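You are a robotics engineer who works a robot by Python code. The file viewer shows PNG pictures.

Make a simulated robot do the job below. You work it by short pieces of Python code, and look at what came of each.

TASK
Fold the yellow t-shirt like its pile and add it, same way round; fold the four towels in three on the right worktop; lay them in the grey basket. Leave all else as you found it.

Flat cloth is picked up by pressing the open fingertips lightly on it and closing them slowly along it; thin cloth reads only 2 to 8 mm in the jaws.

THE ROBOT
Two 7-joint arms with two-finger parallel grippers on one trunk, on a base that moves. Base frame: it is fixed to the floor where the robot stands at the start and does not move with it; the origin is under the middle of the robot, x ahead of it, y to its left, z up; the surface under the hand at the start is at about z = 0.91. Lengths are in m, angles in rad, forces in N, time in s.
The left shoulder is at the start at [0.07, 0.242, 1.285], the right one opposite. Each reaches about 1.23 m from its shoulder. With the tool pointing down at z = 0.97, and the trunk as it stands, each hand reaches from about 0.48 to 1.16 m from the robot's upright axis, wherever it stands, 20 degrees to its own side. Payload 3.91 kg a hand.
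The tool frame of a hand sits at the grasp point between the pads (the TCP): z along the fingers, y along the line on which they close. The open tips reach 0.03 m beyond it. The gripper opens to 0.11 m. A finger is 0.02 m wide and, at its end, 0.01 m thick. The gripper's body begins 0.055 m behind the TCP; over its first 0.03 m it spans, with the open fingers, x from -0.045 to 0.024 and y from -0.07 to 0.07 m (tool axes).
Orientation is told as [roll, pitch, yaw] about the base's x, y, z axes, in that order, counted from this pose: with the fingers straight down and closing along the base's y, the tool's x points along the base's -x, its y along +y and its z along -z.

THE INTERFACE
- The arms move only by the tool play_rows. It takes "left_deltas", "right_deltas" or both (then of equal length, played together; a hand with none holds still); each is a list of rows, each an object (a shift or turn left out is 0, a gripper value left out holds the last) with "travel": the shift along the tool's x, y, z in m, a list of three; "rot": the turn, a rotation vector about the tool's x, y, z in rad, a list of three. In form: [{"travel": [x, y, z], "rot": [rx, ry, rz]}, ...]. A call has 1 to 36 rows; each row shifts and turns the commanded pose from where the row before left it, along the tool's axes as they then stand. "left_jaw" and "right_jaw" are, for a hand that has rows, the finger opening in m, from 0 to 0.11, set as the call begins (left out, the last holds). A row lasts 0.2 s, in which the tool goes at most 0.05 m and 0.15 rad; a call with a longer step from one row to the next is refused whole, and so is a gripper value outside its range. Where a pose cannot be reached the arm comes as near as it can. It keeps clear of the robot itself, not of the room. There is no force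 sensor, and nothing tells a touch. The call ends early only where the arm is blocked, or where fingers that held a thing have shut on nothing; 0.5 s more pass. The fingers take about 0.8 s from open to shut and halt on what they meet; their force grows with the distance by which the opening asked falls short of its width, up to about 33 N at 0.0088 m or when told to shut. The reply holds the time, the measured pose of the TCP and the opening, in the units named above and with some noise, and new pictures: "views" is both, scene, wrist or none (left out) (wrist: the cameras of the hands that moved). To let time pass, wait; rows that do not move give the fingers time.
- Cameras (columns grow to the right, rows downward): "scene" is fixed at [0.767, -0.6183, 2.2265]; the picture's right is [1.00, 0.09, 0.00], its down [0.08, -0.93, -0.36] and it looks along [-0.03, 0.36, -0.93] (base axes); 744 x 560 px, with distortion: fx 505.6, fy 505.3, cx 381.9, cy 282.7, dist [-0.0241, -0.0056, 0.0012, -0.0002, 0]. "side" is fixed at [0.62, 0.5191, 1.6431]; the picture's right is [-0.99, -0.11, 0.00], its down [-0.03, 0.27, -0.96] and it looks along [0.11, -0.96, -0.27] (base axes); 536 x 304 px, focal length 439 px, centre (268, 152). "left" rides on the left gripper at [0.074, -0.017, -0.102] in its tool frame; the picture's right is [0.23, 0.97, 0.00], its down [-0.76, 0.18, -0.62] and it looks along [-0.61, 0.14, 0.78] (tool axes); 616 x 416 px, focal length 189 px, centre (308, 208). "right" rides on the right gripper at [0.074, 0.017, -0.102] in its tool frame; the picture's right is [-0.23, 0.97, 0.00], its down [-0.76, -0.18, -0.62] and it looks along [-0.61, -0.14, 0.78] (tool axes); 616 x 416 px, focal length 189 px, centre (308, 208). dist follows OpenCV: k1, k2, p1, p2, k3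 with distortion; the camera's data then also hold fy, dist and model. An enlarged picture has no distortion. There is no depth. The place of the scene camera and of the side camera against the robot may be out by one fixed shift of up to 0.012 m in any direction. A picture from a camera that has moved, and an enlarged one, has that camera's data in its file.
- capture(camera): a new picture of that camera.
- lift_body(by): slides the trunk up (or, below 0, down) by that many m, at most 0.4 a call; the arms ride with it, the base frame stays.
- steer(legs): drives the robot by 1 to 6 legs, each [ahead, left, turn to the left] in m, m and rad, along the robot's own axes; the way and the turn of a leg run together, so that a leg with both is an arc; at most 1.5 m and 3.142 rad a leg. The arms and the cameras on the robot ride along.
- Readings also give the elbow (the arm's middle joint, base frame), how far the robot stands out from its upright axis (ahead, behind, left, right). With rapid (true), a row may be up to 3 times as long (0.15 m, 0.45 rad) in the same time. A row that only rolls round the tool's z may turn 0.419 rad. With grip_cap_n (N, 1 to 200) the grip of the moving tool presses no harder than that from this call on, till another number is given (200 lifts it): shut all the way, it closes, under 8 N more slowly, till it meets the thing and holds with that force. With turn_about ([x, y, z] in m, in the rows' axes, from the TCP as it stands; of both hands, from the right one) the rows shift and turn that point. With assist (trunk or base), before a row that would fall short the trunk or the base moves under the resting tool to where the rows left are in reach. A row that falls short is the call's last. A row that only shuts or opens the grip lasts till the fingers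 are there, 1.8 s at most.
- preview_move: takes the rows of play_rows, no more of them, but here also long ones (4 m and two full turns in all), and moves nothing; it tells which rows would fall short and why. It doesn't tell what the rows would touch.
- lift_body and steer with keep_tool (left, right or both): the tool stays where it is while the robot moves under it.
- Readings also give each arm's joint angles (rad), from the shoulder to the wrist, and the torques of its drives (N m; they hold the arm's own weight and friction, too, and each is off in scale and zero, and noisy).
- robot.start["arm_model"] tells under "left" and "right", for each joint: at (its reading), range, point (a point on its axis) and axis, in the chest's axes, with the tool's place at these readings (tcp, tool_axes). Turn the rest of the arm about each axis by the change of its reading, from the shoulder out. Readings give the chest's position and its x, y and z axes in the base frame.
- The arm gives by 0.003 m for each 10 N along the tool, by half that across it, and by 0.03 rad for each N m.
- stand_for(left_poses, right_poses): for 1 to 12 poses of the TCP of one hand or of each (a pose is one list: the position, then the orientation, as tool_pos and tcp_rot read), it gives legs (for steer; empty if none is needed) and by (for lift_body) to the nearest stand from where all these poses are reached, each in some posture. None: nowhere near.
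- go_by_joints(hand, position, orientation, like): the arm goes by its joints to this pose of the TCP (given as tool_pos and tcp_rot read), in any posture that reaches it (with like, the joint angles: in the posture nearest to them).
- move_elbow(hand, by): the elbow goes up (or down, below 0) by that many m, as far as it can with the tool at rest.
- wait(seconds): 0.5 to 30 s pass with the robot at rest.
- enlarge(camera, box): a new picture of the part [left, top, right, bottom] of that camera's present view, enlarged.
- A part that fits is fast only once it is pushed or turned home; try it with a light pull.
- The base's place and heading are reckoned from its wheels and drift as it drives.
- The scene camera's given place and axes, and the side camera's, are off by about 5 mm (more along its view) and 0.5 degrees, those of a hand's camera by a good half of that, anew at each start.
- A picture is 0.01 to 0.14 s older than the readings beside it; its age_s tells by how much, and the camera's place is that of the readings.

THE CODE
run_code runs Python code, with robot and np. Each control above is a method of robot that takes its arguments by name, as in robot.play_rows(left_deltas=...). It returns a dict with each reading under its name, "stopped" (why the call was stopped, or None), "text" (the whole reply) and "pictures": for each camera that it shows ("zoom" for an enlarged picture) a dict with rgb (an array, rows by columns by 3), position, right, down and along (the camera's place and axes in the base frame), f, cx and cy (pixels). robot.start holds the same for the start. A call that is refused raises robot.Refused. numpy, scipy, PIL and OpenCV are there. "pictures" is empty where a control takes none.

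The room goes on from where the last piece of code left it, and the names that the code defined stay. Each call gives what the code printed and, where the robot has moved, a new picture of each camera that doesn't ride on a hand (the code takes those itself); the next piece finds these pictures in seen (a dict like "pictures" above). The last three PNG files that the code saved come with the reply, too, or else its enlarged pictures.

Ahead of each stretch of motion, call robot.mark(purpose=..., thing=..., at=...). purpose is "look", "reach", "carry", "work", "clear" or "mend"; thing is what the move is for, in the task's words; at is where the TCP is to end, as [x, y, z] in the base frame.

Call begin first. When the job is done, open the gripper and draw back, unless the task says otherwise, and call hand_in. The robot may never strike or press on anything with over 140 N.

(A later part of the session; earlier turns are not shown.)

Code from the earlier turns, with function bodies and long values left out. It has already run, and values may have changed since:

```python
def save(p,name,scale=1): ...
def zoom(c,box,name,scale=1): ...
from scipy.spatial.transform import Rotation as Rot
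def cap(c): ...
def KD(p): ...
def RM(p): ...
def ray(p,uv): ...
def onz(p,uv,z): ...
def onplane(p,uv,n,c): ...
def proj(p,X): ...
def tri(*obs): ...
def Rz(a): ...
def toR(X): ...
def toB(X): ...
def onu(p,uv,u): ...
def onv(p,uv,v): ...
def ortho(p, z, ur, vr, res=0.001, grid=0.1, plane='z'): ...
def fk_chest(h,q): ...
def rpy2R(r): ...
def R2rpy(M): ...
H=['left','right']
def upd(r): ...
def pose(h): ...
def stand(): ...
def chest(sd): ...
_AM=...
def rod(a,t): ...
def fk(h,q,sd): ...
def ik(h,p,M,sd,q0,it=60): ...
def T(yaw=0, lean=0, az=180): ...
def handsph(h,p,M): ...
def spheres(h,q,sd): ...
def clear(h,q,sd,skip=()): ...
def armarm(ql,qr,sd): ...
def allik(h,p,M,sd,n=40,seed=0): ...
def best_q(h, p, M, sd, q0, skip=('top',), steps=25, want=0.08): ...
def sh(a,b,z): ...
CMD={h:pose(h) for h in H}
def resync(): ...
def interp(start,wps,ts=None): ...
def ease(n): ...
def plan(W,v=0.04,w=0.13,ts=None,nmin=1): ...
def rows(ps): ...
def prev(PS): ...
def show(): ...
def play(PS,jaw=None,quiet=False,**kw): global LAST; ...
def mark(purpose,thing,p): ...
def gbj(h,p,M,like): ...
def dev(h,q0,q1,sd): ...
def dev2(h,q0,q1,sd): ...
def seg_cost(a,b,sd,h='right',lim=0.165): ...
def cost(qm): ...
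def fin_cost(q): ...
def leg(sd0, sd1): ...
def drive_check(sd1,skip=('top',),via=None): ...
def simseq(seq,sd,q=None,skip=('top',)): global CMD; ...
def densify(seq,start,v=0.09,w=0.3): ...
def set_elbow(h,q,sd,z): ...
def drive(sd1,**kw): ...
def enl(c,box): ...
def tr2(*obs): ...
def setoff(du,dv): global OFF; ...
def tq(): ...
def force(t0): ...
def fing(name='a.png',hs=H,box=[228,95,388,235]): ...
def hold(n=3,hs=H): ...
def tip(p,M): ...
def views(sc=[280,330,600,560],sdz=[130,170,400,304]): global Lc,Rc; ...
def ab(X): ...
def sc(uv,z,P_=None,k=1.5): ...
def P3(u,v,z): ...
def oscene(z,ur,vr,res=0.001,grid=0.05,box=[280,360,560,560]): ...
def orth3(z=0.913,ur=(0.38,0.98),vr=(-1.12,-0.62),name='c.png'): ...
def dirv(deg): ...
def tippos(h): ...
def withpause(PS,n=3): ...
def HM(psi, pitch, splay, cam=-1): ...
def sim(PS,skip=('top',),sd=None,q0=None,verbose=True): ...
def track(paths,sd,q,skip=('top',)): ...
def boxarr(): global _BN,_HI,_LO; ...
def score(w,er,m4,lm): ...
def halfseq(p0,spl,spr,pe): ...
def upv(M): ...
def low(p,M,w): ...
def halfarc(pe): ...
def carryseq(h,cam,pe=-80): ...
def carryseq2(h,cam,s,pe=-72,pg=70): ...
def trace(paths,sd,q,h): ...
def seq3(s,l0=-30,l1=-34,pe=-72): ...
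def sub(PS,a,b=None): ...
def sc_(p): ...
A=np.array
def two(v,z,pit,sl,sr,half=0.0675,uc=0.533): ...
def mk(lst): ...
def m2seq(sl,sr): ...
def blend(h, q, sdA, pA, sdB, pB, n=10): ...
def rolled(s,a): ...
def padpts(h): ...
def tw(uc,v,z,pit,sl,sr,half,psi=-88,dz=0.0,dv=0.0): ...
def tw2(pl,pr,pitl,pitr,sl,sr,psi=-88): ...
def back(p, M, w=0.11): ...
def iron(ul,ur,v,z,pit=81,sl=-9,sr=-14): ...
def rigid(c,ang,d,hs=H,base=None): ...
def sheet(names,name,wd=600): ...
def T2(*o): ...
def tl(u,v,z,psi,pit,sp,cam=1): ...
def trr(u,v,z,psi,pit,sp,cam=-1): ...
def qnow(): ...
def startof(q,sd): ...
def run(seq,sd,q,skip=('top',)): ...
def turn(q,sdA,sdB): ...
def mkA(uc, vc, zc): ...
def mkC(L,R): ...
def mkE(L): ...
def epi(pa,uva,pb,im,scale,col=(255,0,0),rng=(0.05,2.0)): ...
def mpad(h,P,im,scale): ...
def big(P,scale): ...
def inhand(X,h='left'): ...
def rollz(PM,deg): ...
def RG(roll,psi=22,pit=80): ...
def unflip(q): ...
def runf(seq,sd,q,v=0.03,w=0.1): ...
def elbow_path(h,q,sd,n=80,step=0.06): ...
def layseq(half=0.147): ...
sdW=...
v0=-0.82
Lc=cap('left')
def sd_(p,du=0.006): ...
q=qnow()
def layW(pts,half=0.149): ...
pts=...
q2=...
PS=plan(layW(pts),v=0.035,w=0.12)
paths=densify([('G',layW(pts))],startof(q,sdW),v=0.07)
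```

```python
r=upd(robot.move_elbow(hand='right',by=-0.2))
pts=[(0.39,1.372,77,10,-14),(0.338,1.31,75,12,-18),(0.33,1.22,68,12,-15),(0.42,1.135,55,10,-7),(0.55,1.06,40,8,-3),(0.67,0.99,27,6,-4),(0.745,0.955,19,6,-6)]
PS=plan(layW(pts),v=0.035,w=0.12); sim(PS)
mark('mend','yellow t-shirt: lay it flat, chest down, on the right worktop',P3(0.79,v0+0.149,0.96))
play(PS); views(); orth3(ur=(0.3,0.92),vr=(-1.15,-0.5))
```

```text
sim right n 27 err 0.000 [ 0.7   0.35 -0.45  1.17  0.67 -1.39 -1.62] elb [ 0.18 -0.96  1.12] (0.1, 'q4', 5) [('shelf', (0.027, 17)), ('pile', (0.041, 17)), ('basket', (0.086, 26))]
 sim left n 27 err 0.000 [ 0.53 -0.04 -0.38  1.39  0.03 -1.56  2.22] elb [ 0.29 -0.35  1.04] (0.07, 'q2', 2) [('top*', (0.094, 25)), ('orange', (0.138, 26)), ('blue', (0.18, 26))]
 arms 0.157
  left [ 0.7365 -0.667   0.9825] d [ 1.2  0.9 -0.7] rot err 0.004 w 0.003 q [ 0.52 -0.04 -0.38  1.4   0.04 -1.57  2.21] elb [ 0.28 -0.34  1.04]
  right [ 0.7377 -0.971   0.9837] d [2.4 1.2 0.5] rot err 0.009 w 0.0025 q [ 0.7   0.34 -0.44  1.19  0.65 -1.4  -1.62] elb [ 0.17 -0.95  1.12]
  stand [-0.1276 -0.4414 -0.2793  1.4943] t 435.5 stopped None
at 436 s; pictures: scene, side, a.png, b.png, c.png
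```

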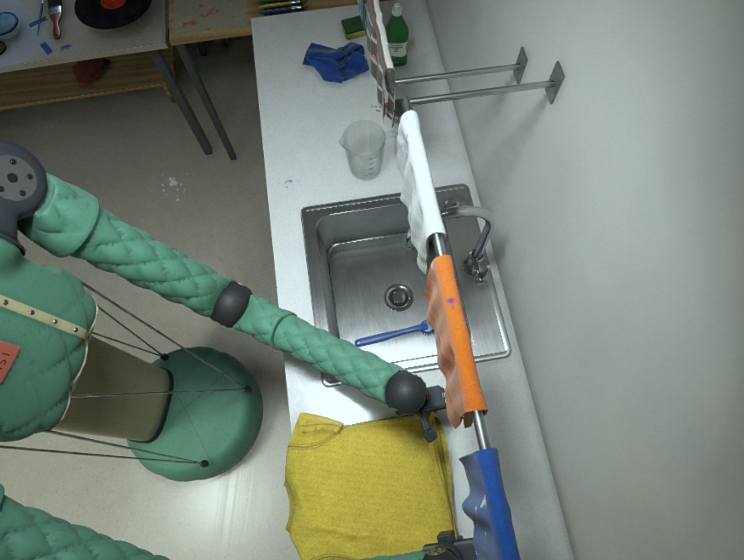

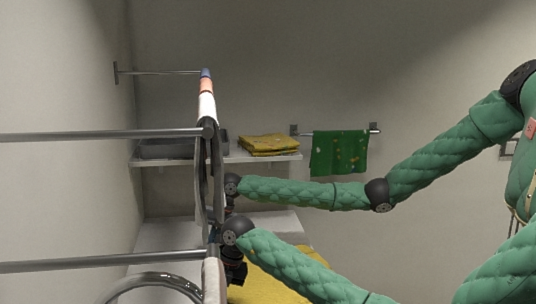

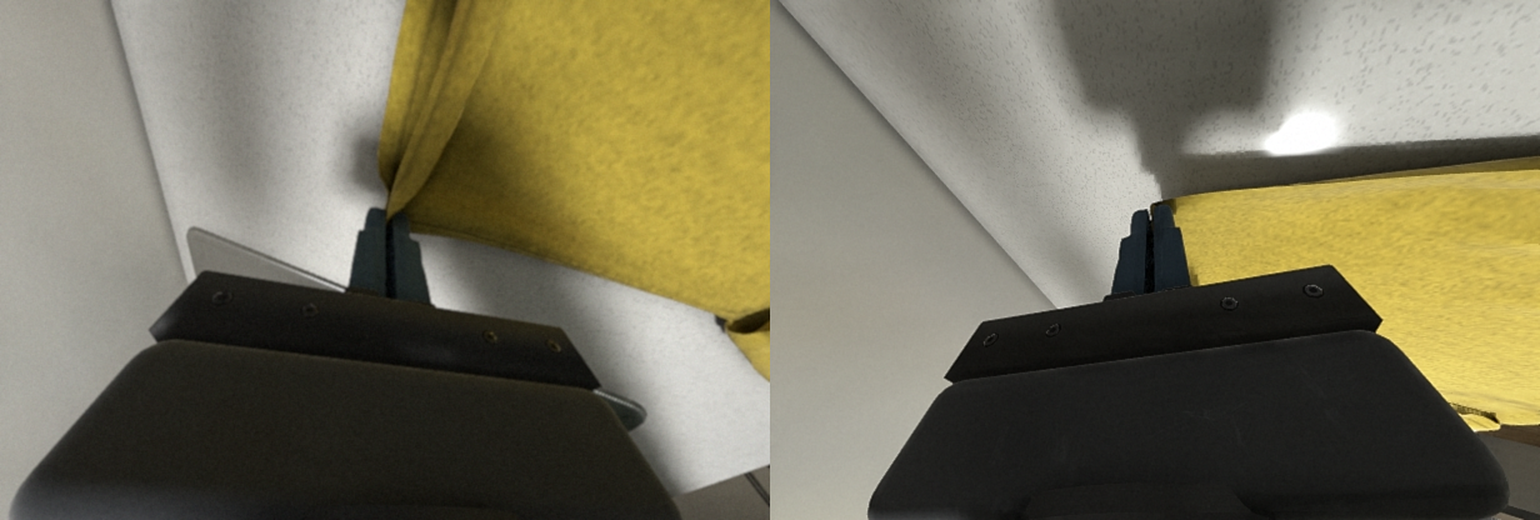

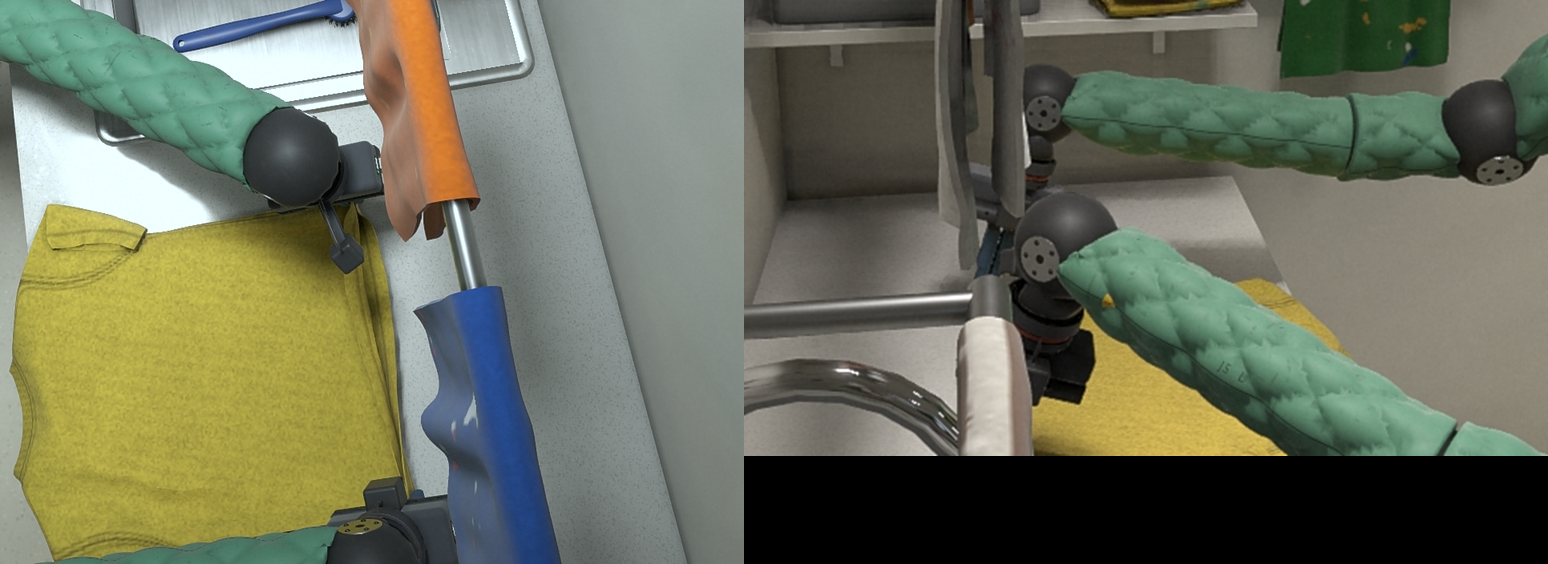

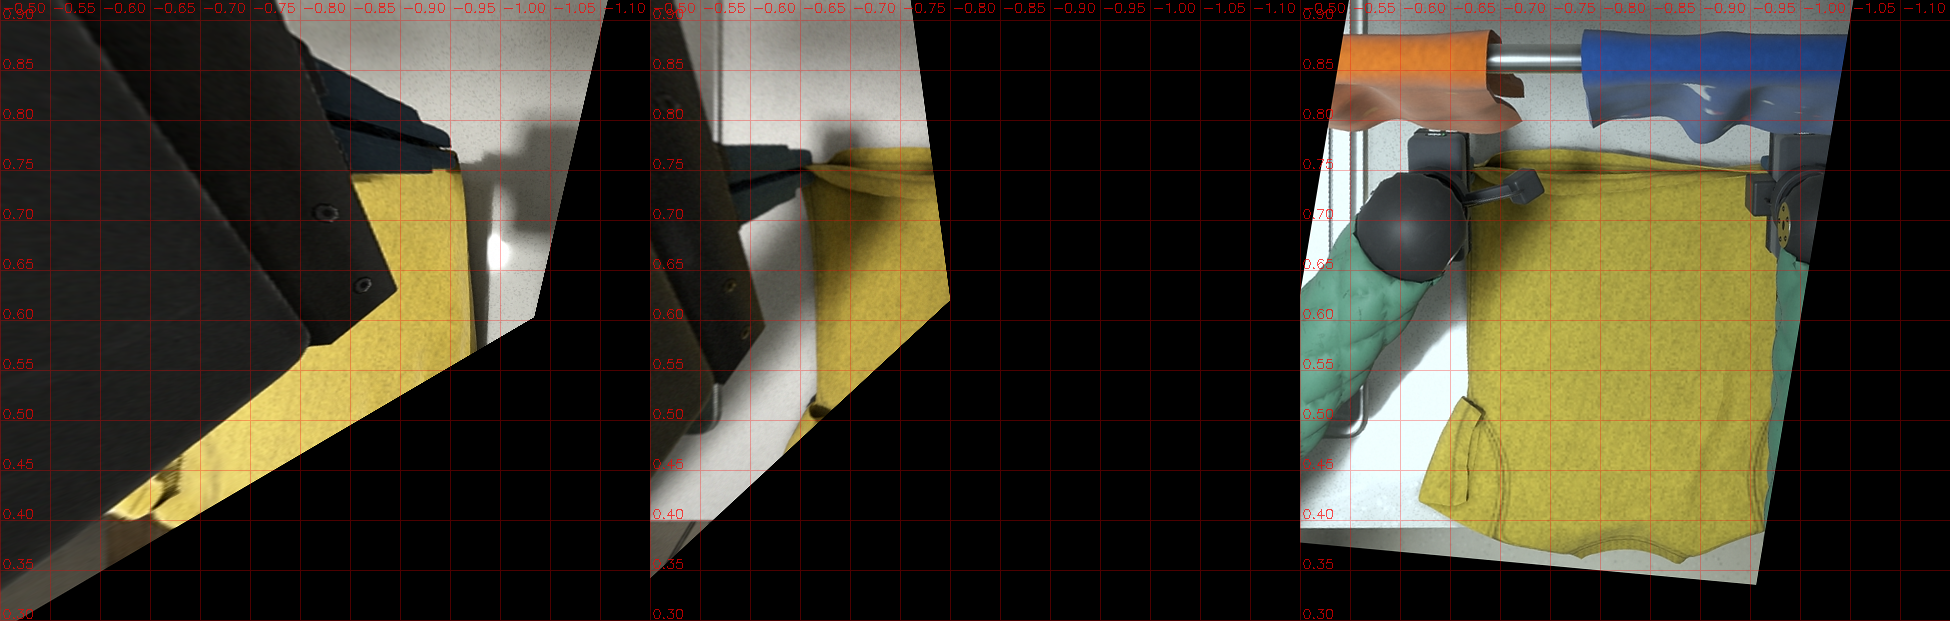

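```python
PS=plan(layW([(0.757,0.938,8,5,-5),(0.764,0.922,-3,4,-4)],half=0.151),v=0.02,w=0.12); sim(PS)
play(PS,quiet=True)
mark('clear','yellow t-shirt',P3(0.78,v0+0.15,1.0))
play(mk([{h:CMD[h] for h in H}]*2) if False else hold(1),jaw=0.05,grip_cap_n=200,quiet=True)
W={'right':[trr(0.775,v0-0.151,0.945,0,0,-4),trr(0.765,v0-0.145,0.985,0,6,-2)],'left':[tl(0.775,v0+0.151,0.945,0,0,4,-1),tl(0.775,v0+0.155,0.985,0,3,4,-1)]}
PS=plan(W,v=0.025); sim(PS); play(PS); views(); orth3(ur=(0.3,0.92),vr=(-1.15,-0.5))
```

```text
sim right n 5 err 0.000 [ 0.93  0.21 -0.55  0.7   0.62 -1.58 -1.69] elb [ 0.28 -0.91  1.2 ] (0.38, 'q2', 5) [('shelf', (0.07, 0)), ('pile', (0.075, 0)), ('basket', (0.086, 0))]
 sim left n 5 err 0.000 [ 0.69 -0.1  -0.28  1.04  0.19 -1.73  2.15] elb [ 0.35 -0.39  1.1 ] (0.07, 'q2', 5) [('top*', (0.089, 5)), ('orange', (0.138, 1)), ('wallB', (0.163, 5))]
 arms 0.155
 sim right n 3 err 0.000 [ 0.85  0.29 -0.52  1.    0.61 -1.59 -1.6 ] elb [ 0.24 -0.94  1.17] (0.38, 'q2', 0) [('shelf', (0.064, 3)), ('pile', (0.081, 3)), ('basket', (0.089, 2))]
 sim left n 3 err 0.000 [ 0.69 -0.08 -0.29  1.18  0.15 -1.78  2.16] elb [ 0.35 -0.38  1.1 ] (0.07, 'q2', 0) [('top*', (0.089, 0)), ('orange', (0.094, 3)), ('blue', (0.144, 3))]
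 arms 0.150
  left [ 0.7742 -0.6622  1.0146] d [ 0.8  0.7 -0.3] rot err 0.003 w 0.0498 q [ 0.68 -0.07 -0.29  1.2   0.16 -1.78  2.17] elb [ 0.35 -0.38  1.1 ]
  right [ 0.7629 -0.9648  1.0158] d [1.1 1.2 1. ] rot err 0.007 w 0.0499 q [ 0.85  0.29 -0.52  1.03  0.6  -1.6  -1.59] elb [ 0.23 -0.94  1.17]
  stand [-0.1276 -0.4414 -0.2793  1.4938] t 439.3 stopped None
at 439 s; pictures: scene, side, a.png, b.png, c.png
```

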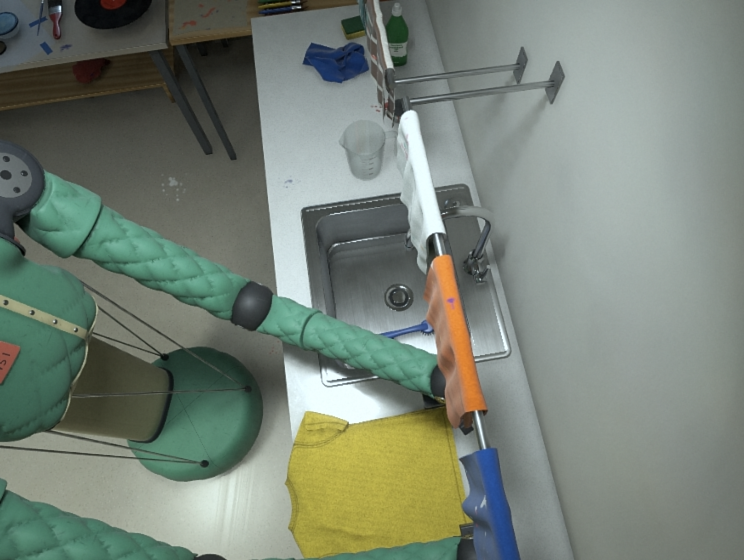

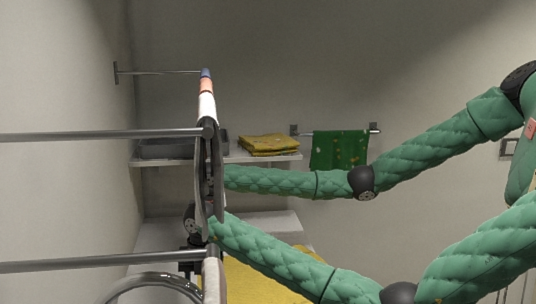

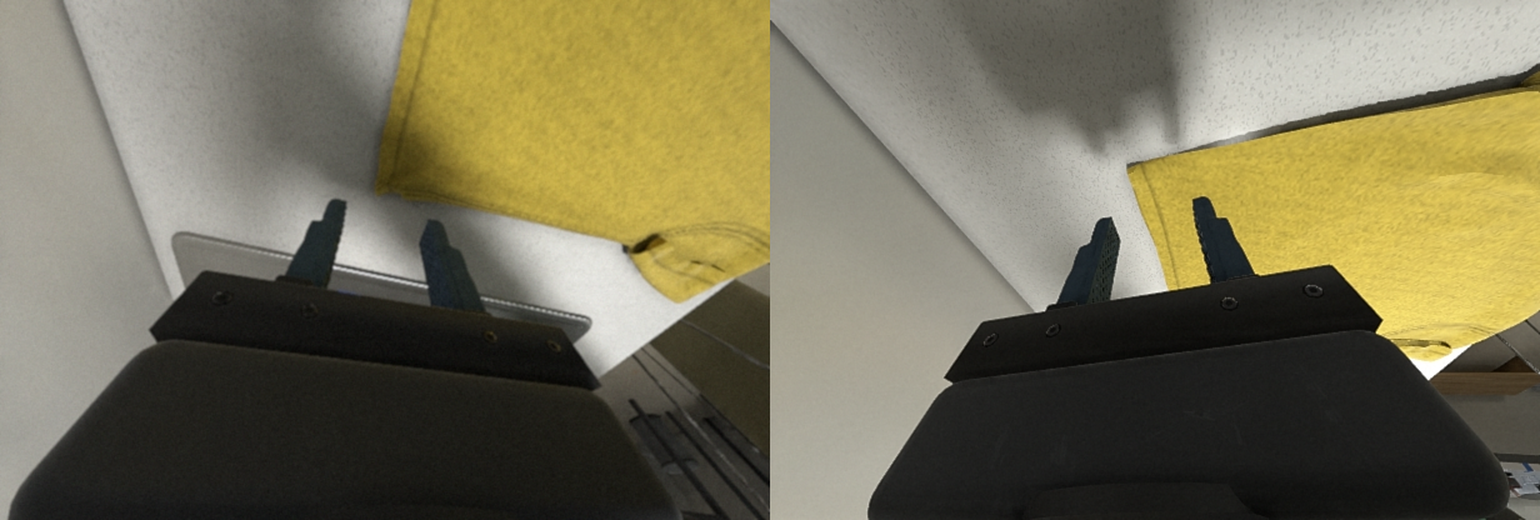

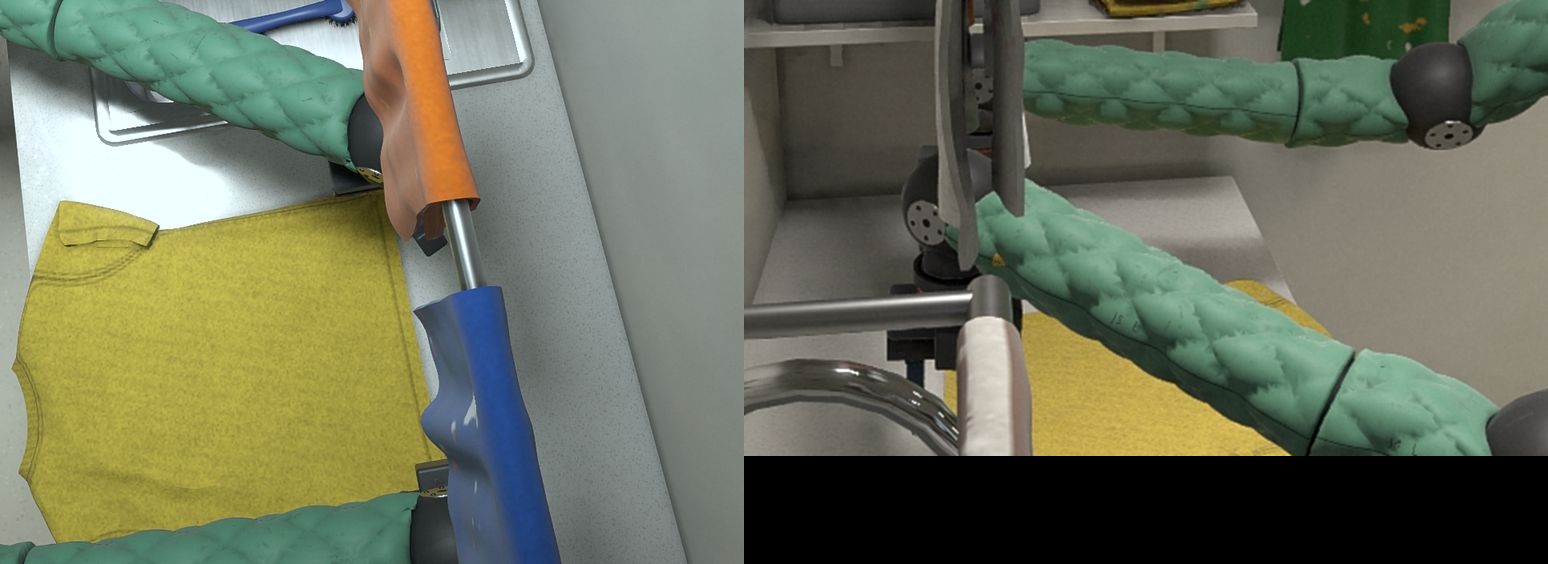

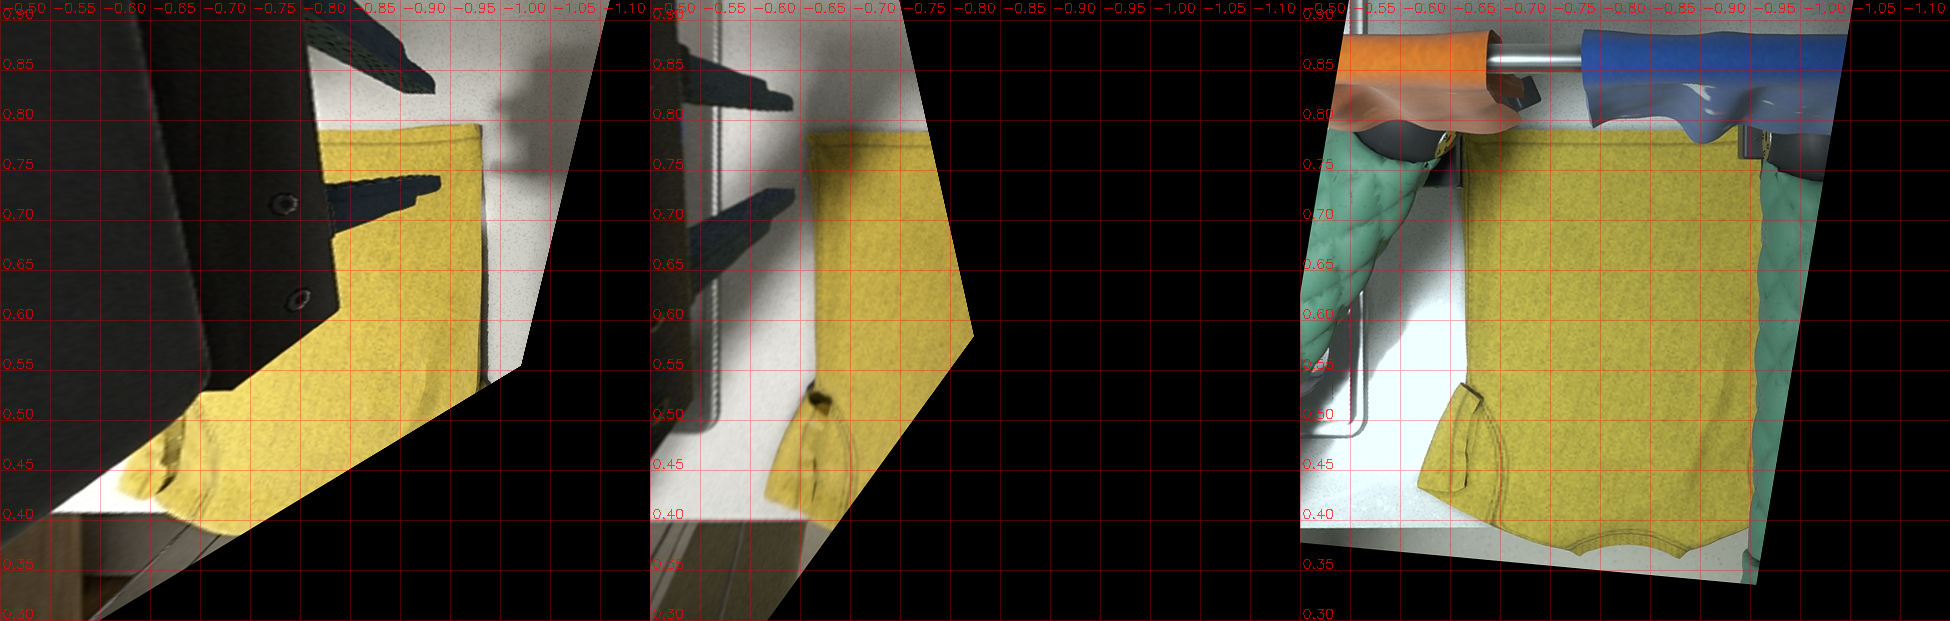

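```python
Zs=zoom('side',[270,230,350,285],'a.png',1.6)
Zr=zoom('right',[480,20,616,170],'b.png',1.6)
Zc=zoom('scene',[285,400,375,460],'c.png',1.2)
```

```text
at 439 s; pictures: a.png, b.png, c.png
```

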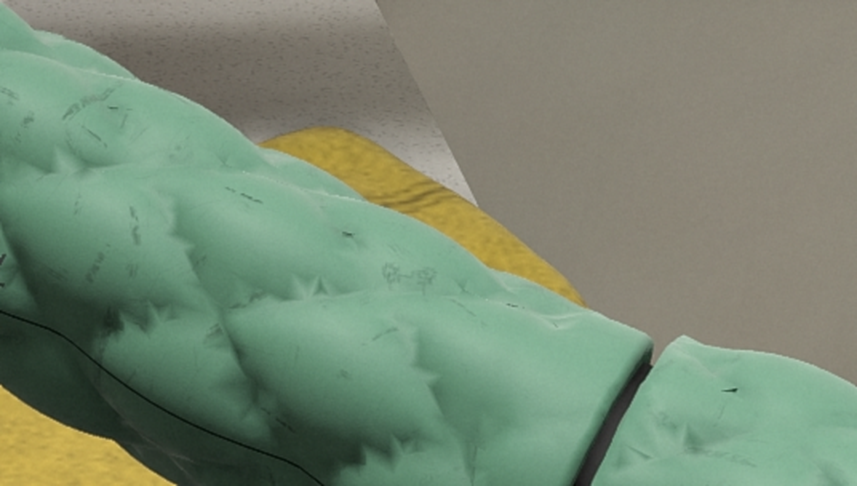

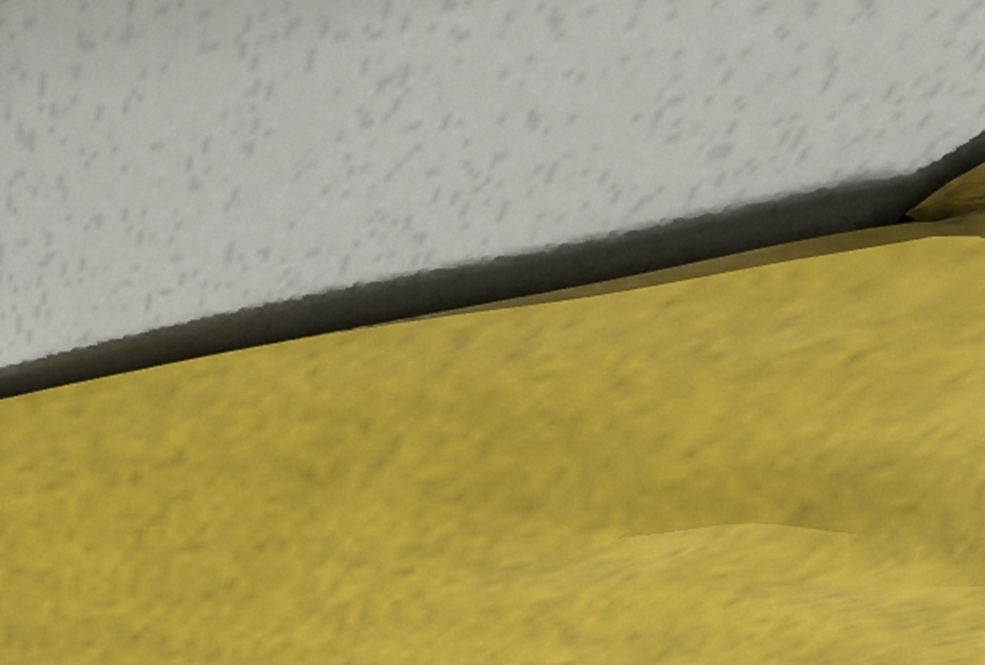

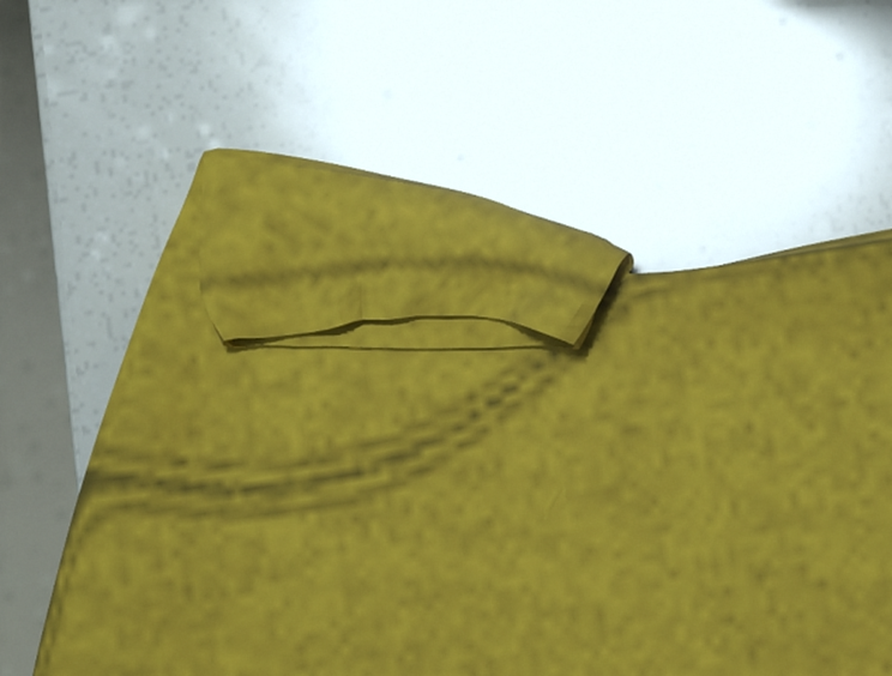

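```python
import linecache
ks=sorted([k for k in linecache.cache if k.startswith('code')],key=lambda s:int(s[4:])); print(len(ks),ks[:3],ks[-1])
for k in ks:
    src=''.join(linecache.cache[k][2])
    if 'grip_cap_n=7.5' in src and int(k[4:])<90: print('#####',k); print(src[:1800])
```

```text
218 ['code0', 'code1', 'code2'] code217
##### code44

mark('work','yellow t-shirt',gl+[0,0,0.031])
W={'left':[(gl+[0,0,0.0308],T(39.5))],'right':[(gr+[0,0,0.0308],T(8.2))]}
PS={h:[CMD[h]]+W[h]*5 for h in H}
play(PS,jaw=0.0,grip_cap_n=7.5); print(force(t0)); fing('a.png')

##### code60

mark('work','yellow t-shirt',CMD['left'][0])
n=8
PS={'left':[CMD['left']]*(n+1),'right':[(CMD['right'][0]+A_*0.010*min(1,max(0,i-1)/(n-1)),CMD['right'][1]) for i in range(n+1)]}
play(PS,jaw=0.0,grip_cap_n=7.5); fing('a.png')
at 439 s; pictures: none, as the robot has not moved
```

```python
def tl(u,v,z,psi,pit,sp,cam=1): return tip(P3(u,v,z),HM(psi,pit,sp,cam))
def TV(u,v,z,yaw,lean=0,back=0): # jaws close along v; lean + : wrist toward +v; back + : wrist toward the robot
    M=Rot.from_euler('x',-lean,degrees=True).as_matrix()@Rot.from_euler('y',-back,degrees=True).as_matrix()@T(yaw)
    return tip(P3(u,v,z),M)
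print(TV(0,0,0,0,20)[1].round(2), T(180).round(2))
q=qnow()
seq=[('hover',{'left':[TV(0.772,-0.68,0.96,0)],'right':[tip(P3(0.62,-0.85,1.0),T(135)),TV(0.47,-0.68,0.985,180)]}),
     ('pinch',{'left':[TV(0.772,-0.68,0.911,0)],'right':[TV(0.47,-0.64,0.911,180)]}),
     ('fold',{'left':[TV(0.772,-0.74,0.975,0,-15),TV(0.772,-0.80,0.925,0,-30)],'right':[TV(0.47,-0.74,1.02,180,-15),TV(0.47,-0.85,0.925,180,-30)]}),
     ('hover2',{'left':[TV(0.772,-0.86,0.97,0,-15),TV(0.772,-0.97,0.96,0)],'right':[TV(0.47,-0.9,0.97,180,-15),TV(0.47,-1.02,0.96,180)]}),
     ('pinch2',{'left':[TV(0.772,-0.97,0.911,0)],'right':[TV(0.47,-1.02,0.911,180)]}),
     ('fold2',{'left':[TV(0.772,-0.91,0.975,0,15),TV(0.772,-0.85,0.925,0,30)],'right':[TV(0.47,-0.91,1.02,180,15),TV(0.47,-0.80,0.925,180,30)]})]
q=simseq(seq,sdW)
```

```text
[[-1.    0.    0.  ]
 [ 0.    0.94 -0.34]
 [ 0.   -0.34 -0.94]] [[ 1. -0.  0.]
 [-0. -1.  0.]
 [ 0.  0. -1.]]
hover
 sim left n 12 err 0.000 [ 0.81  0.06 -0.65  1.06  0.5  -1.71  0.81] elb [ 0.42 -0.33  1.14] (0.1, 'q2', 0) [('orange', (0.091, 0)), ('top*', (0.127, 0)), ('blue', (0.145, 8))]
 sim right n 12 err 0.000 [ 0.58  0.49 -0.92  1.93  0.77 -1.85 -2.39] elb [ 0.09 -0.99  1.1 ] (0.16, 'q6', 10) [('shelf', (0.064, 0)), ('blue', (0.082, 3)), ('pile', (0.087, 0))]
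 arms 0.062
pinch
 sim left n 2 err 0.000 [ 0.8   0.05 -0.67  0.98  0.48 -1.63  0.79] elb [ 0.41 -0.34  1.13] (0.22, 'q2', 2) [('top*', (0.083, 2)), ('orange', (0.118, 0)), ('tap', (0.145, 0))]
 sim right n 2 err 0.000 [ 0.54  0.43 -0.99  1.83  0.68 -1.75 -2.39] elb [ 0.09 -0.96  1.07] (0.16, 'q6', 0) [('top*', (0.083, 2)), ('green', (0.224, 0)), ('orange', (0.226, 0))]
 arms 0.076
fold
 sim left n 8 err 0.076 [ 1.22 -0.15 -1.74  0.49  1.22 -1.61  1.07] elb [ 0.46 -0.47  1.31] (0.02, 'q2', 5) [('top*', (0.067, 8)), ('orange', (0.08, 6)), ('blue', (0.095, 6))]
 sim right n 8 err 0.000 [ 0.39  0.68 -0.59  1.69  1.27 -1.51 -2.89] elb [-0.02 -1.06  1.1 ] (0.11, 'q7', 8) [('top*', (0.058, 8)), ('shelf', (0.104, 8)), ('pile', (0.115, 7))]
 arms 0.076
hover2
 sim left n 6 err 0.092 [ 1.26 -0.15 -1.59  0.57  1.34 -1.2   1.11] elb [ 0.47 -0.48  1.33] (0.02, 'q2', 0) [('orange', (0.051, 4)), ('blue', (0.058, 4)), ('top*', (0.067, 0))]
 sim right n 6 err 0.000 [ 0.52  0.84 -0.69  1.7   0.95 -1.62 -2.87] elb [-0.02 -1.12  1.18] (0.11, 'q7', 0) [('shelf', (0.025, 6)), ('pile', (0.028, 6)), ('top*', (0.058, 0))]
 arms 0.112
pinch2
 sim left n 1 err 0.122 [ 1.23 -0.15 -1.63  0.51  1.34 -1.14  1.12] elb [ 0.46 -0.48  1.31] (0.02, 'q2', 0) [('orange', (0.059, 0)), ('blue', (0.062, 0)), ('top*', (0.105, 1))]
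 sim right n 1 err 0.000 [ 0.49  0.81 -0.71  1.64  0.91 -1.55 -2.9 ] elb [-0.02 -1.11  1.16] (0.11, 'q7', 1) [('shelf', (0.025, 0)), ('pile', (0.028, 0)), ('top*', (0.083, 1))]
 arms 0.135
fold2
 sim left n 8 err 0.122 [ 1.13  0.09 -1.49  0.8   1.57 -0.87  0.85] elb [ 0.49 -0.35  1.26] (0.02, 'q2', 0) [('orange', (0.058, 3)), ('top*', (0.058, 8)), ('blue', (0.071, 3))]
 sim right n 8 err 0.000 [ 0.62  0.55 -1.09  1.82  0.38 -1.98 -2.47] elb [ 0.09 -1.02  1.11] (0.03, 'q6', 8) [('shelf', (0.045, 0)), ('pile', (0.057, 1)), ('top*', (0.058, 8))]
 arms 0.092
at 439 s; pictures: none, as the robot has not moved
```

```python
_ik0=ik
def ik(h,p,M,sd,q0,it=60):
    _AM[h]['rg'][1,0]=np.interp(q0[0],[0.55,0.9],[-0.17,-0.38]); return _ik0(h,p,M,sd,q0,it)
seq=[('hover',{'left':[TV(0.772,-0.68,0.96,0)],'right':[tip(P3(0.62,-0.85,1.0),T(45)),TV(0.47,-0.68,0.985,0,0,8)]}),
     ('pinch',{'left':[TV(0.772,-0.68,0.911,0)],'right':[TV(0.47,-0.64,0.911,0,0,8)]}),
     ('fold',{'left':[TV(0.772,-0.74,0.975,0,-15,5),TV(0.772,-0.80,0.925,0,-30,10)],'right':[TV(0.47,-0.74,1.02,0,-15,8),TV(0.47,-0.85,0.925,0,-30,8)]}),
     ('hover2',{'left':[TV(0.772,-0.86,0.97,0,-15,10),TV(0.772,-0.97,0.96,0,0,10)],'right':[TV(0.47,-0.9,0.97,0,-15,8),TV(0.47,-1.02,0.96,0,0,8)]}),
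     ('pinch2',{'left':[TV(0.772,-0.97,0.911,0,0,10)],'right':[TV(0.47,-1.02,0.911,0,0,8)]}),
     ('fold2',{'left':[TV(0.772,-0.91,0.975,0,15,10),TV(0.772,-0.85,0.925,0,30,10)],'right':[TV(0.47,-0.91,1.02,0,15,8),TV(0.47,-0.80,0.925,0,30,8)]})]
q=simseq(seq,sdW)
```

```text
hover
 sim left n 13 err 0.000 [ 0.81  0.06 -0.65  1.06  0.5  -1.71  0.81] elb [ 0.42 -0.33  1.14] (0.18, 'q2', 0) [('orange', (0.091, 0)), ('top*', (0.127, 0)), ('blue', (0.145, 9))]
 sim right n 13 err 0.000 [ 0.21  0.13 -0.44  1.99  0.2  -1.98  0.24] elb [ 0.01 -0.78  0.97] (0.02, 'q6', 9) [('shelf', (0.064, 0)), ('blue', (0.082, 3)), ('pile', (0.087, 0))]
 arms 0.076
pinch
 sim left n 2 err 0.000 [ 0.8   0.05 -0.67  0.98  0.48 -1.63  0.79] elb [ 0.41 -0.34  1.13] (0.29, 'q6', 0) [('top*', (0.083, 2)), ('orange', (0.118, 0)), ('tap', (0.145, 0))]
 sim right n 2 err 0.000 [ 0.16  0.1  -0.5   1.9   0.14 -1.84  0.26] elb [-0.02 -0.76  0.97] (0.03, 'q6', 0) [('top*', (0.081, 2)), ('orange', (0.253, 0)), ('blue', (0.269, 0))]
 arms 0.098
fold
 sim left n 8 err 0.018 [ 1.15 -0.33 -1.42  0.23  0.72 -1.52  0.91] elb [ 0.4  -0.55  1.29] (0.05, 'q2', 7) [('top*', (0.06, 8)), ('orange', (0.107, 4)), ('blue', (0.11, 4))]
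 sim right n 8 err 0.000 [ 0.18  0.3  -0.09  1.75  0.88 -1.77  0.05] elb [-0.04 -0.88  0.99] (0.05, 'q6', 2) [('top*', (0.056, 8)), ('shelf', (0.119, 8)), ('pile', (0.126, 8))]
 arms 0.089
hover2
 sim left n 6 err 0.048 [ 1.24 -0.36 -1.68  0.23  1.34 -1.12  0.98] elb [ 0.4  -0.57  1.33] (0.02, 'q2', 2) [('top*', (0.06, 0)), ('blue', (0.083, 4)), ('orange', (0.095, 4))]
 sim right n 6 err 0.000 [ 0.26  0.53 -0.18  1.77  0.59 -1.75 -0.01] elb [-0.04 -0.99  1.05] (0.18, 'q6', 2) [('shelf', (0.039, 6)), ('pile', (0.039, 6)), ('top*', (0.056, 0))]
 arms 0.134
pinch2
 sim left n 1 err 0.053 [ 1.2  -0.36 -1.71  0.23  1.33 -1.06  0.99] elb [ 0.4  -0.57  1.31] (0.02, 'q2', 0) [('top*', (0.086, 1)), ('blue', (0.089, 0)), ('orange', (0.1, 0))]
 sim right n 1 err 0.000 [ 0.23  0.52 -0.2   1.7   0.57 -1.67 -0.03] elb [-0.05 -0.98  1.04] (0.26, 'q6', 0) [('shelf', (0.039, 0)), ('pile', (0.039, 0)), ('top*', (0.081, 1))]
 arms 0.129
fold2
 sim left n 8 err 0.053 [ 1.21  0.13 -1.7   0.94  1.44 -0.67  1.15] elb [ 0.51 -0.33  1.29] (0.02, 'q2', 0) [('top*', (0.055, 8)), ('orange', (0.066, 4)), ('blue', (0.077, 3))]
 sim right n 8 err 0.000 [ 0.31  0.39 -0.71  1.88 -0.05 -1.92  0.31] elb [ 0.   -0.92  1.02] (0.04, 'q6', 5) [('top*', (0.056, 8)), ('shelf', (0.06, 0)), ('pile', (0.07, 1))]
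 arms 0.129
at 439 s; pictures: none, as the robot has not moved
```

```python
W={'left':[tip(P3(0.772,-0.672,0.972),T(45,4)),TV(0.770,-0.68,0.95,0,0,8)],'right':[tip(P3(0.62,-0.85,1.0),T(45,12)),TV(0.485,-0.675,0.975,0,0,15)]}
PS=plan(W,v=0.045,w=0.14); sim(PS)
mark('reach','yellow t-shirt',W['right'][-1][0])
play(sub(PS,0,5),jaw=0.036,quiet=True); Rm=cap('right')
play(sub(PS,5)); views(); 
Zr=zoom('right',[200,40,440,220],'c.png',1.8); save(Rm,'b.png',1.8)
```

```text
sim left n 13 err 0.000 [ 0.77  0.09 -0.71  1.15  0.42 -1.63  0.86] elb [ 0.4  -0.31  1.12] (0.17, 'q2', 0) [('orange', (0.094, 0)), ('top*', (0.12, 13)), ('blue', (0.14, 6))]
 sim right n 13 err 0.000 [ 0.13  0.   -0.34  2.    0.03 -1.85  0.07] elb [-0.02 -0.71  0.96] (0.15, 'q6', 11) [('shelf', (0.064, 0)), ('pile', (0.081, 0)), ('blue', (0.088, 2))]
 arms 0.088
  left [ 0.7658 -0.6775  0.9803] d [-0.1  2.5  0.6] rot err 0.004 w 0.0358 q [ 0.76  0.1  -0.69  1.17  0.41 -1.64  0.85] elb [ 0.39 -0.31  1.12]
  right [ 0.4775 -0.6738  1.004 ] d [0.3 1.2 0. ] rot err 0.003 w 0.0358 q [ 0.13 -0.01 -0.34  2.    0.01 -1.85  0.07] elb [-0.02 -0.7   0.96]
  stand [-0.1276 -0.4414 -0.2793  1.4939] t 444.0 stopped None
at 444 s; pictures: scene, side, a.png, c.png, b.png
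```

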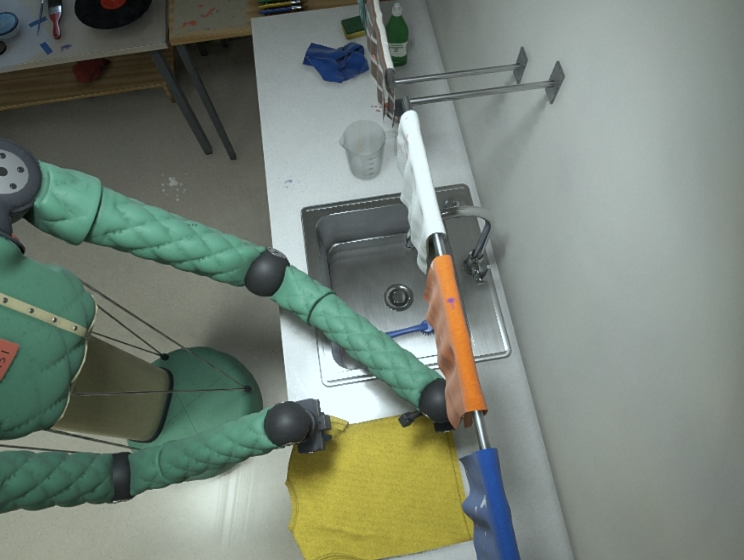

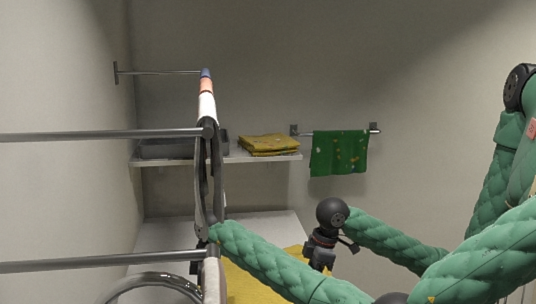

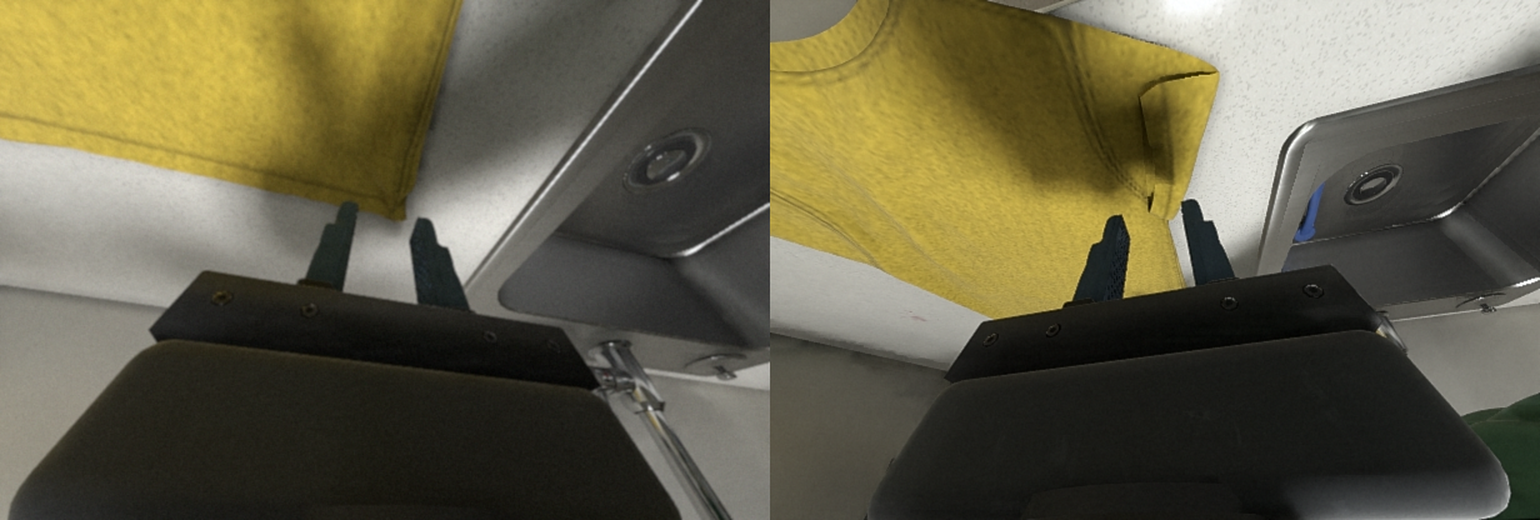

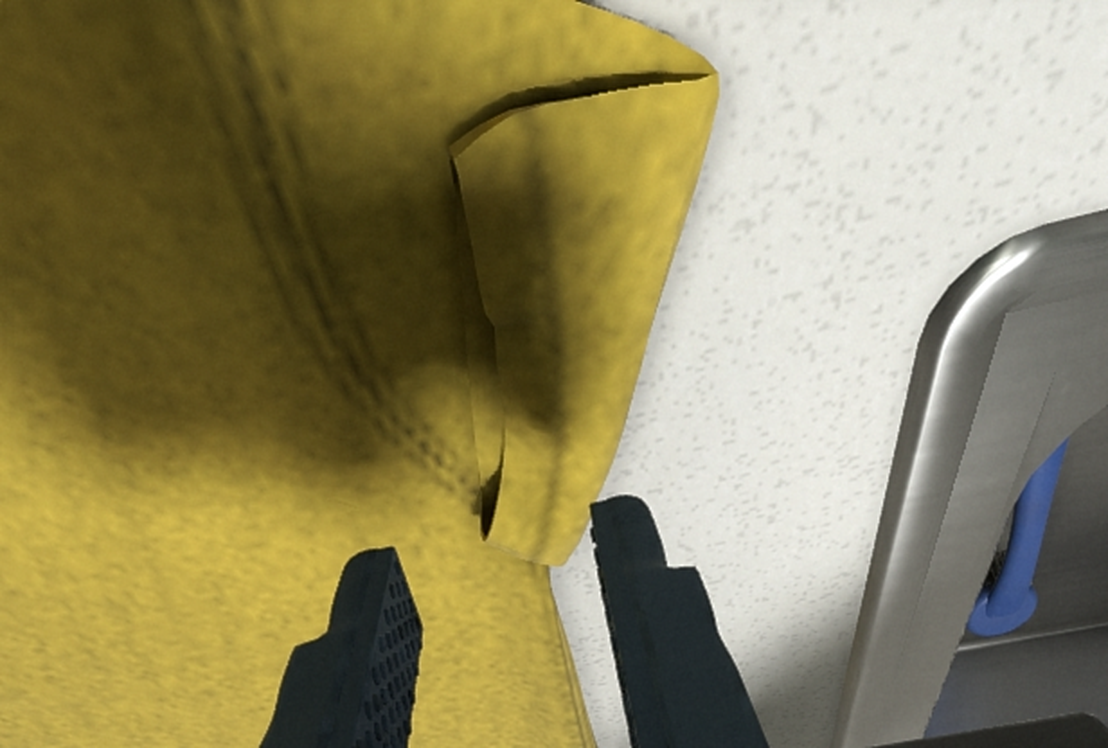

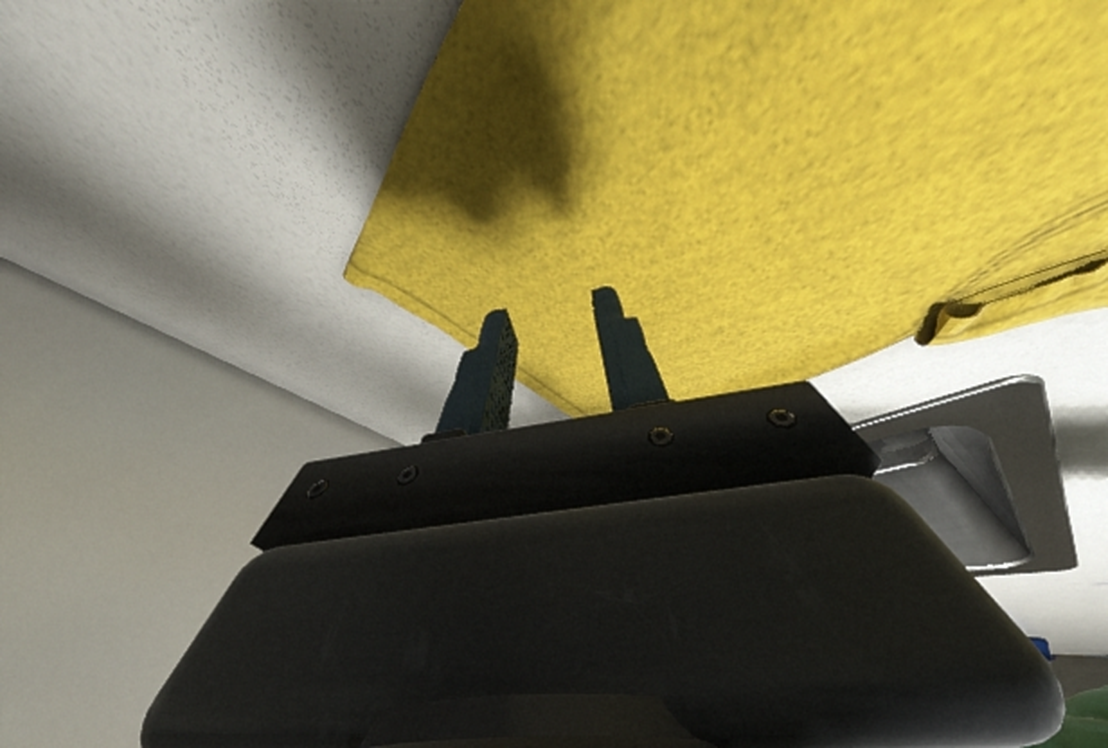

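```python
Sc=sc_(Zc)
for nm,a,b in (('top corner',(453,155),(228,345)),('low corner',(485,540),(578,348)),('fold near',(717,72),(208,150)),('fold far',(562,565),(632,258)),('hem kink',(493,325),(362,322))):
    print(nm,T2((Zr,A(a)/1.8),(Sc,A(b)/1.2)),toR(onz(Zr,A(a)/1.8,0.917)).round(3))
print('low corner RR',T2((Zr,(485/1.8,540/1.8)),(Rm,(935/1.8,303/1.8))),'fold far RR',T2((Zr,(562/1.8,565/1.8)),(Rm,(922/1.8,345/1.8))),'kink',T2((Zr,(493/1.8,325/1.8)),(Rm,(1062/1.8,276/1.8))))
print('hem corner L',toR(onz(Lc,(405/1.25,219/1.25),0.914)).round(3),'seam',toR(onz(Lc,(462/1.25,2/1.25),0.913)).round(3),'hem',toR(onz(Lc,(2/1.25,138/1.25),0.913)).round(3))
print('hem corner R',toR(onz(Rm,(345/1.8,275/1.8),0.913)).round(3),toR(onz(Rm,(462/1.8,2/1.8),0.918)).round(3))
orth3(ur=(0.33,0.85),vr=(-1.08,-0.56))
Zr2=zoom('right',[270,30,370,110],'a.png',1.6)
```

```text
top corner (array([ 0.434, -0.668,  0.922]), array([0.0023, 0.0023])) [ 0.435 -0.671  0.917]
low corner (array([ 0.521, -0.684,  0.925]), array([0.0023, 0.0023])) [ 0.527 -0.687  0.917]
fold near (array([ 0.435, -0.619,  0.913]), array([0.0027, 0.0027])) [ 0.434 -0.623  0.917]
fold far (array([ 0.538, -0.665,  0.923]), array([0.0029, 0.0029])) [ 0.542 -0.668  0.917]
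hem kink (array([ 0.468, -0.668,  0.919]), array([0.0026, 0.0026])) [ 0.468 -0.671  0.917]
low corner RR (array([ 0.525, -0.689,  0.915]), array([0.0033, 0.0033])) fold far RR (array([ 0.538, -0.668,  0.922]), array([0.0002, 0.0002])) kink (array([ 0.472, -0.67 ,  0.913]), array([0.0016, 0.0016]))
hem corner L [ 0.788 -0.656  0.914] seam [ 0.669 -0.665  0.913] hem [ 0.791 -0.93   0.913]
hem corner R [ 0.798 -0.979  0.913] [ 0.617 -0.983  0.918]
at 444 s; pictures: c.png, a.png
```

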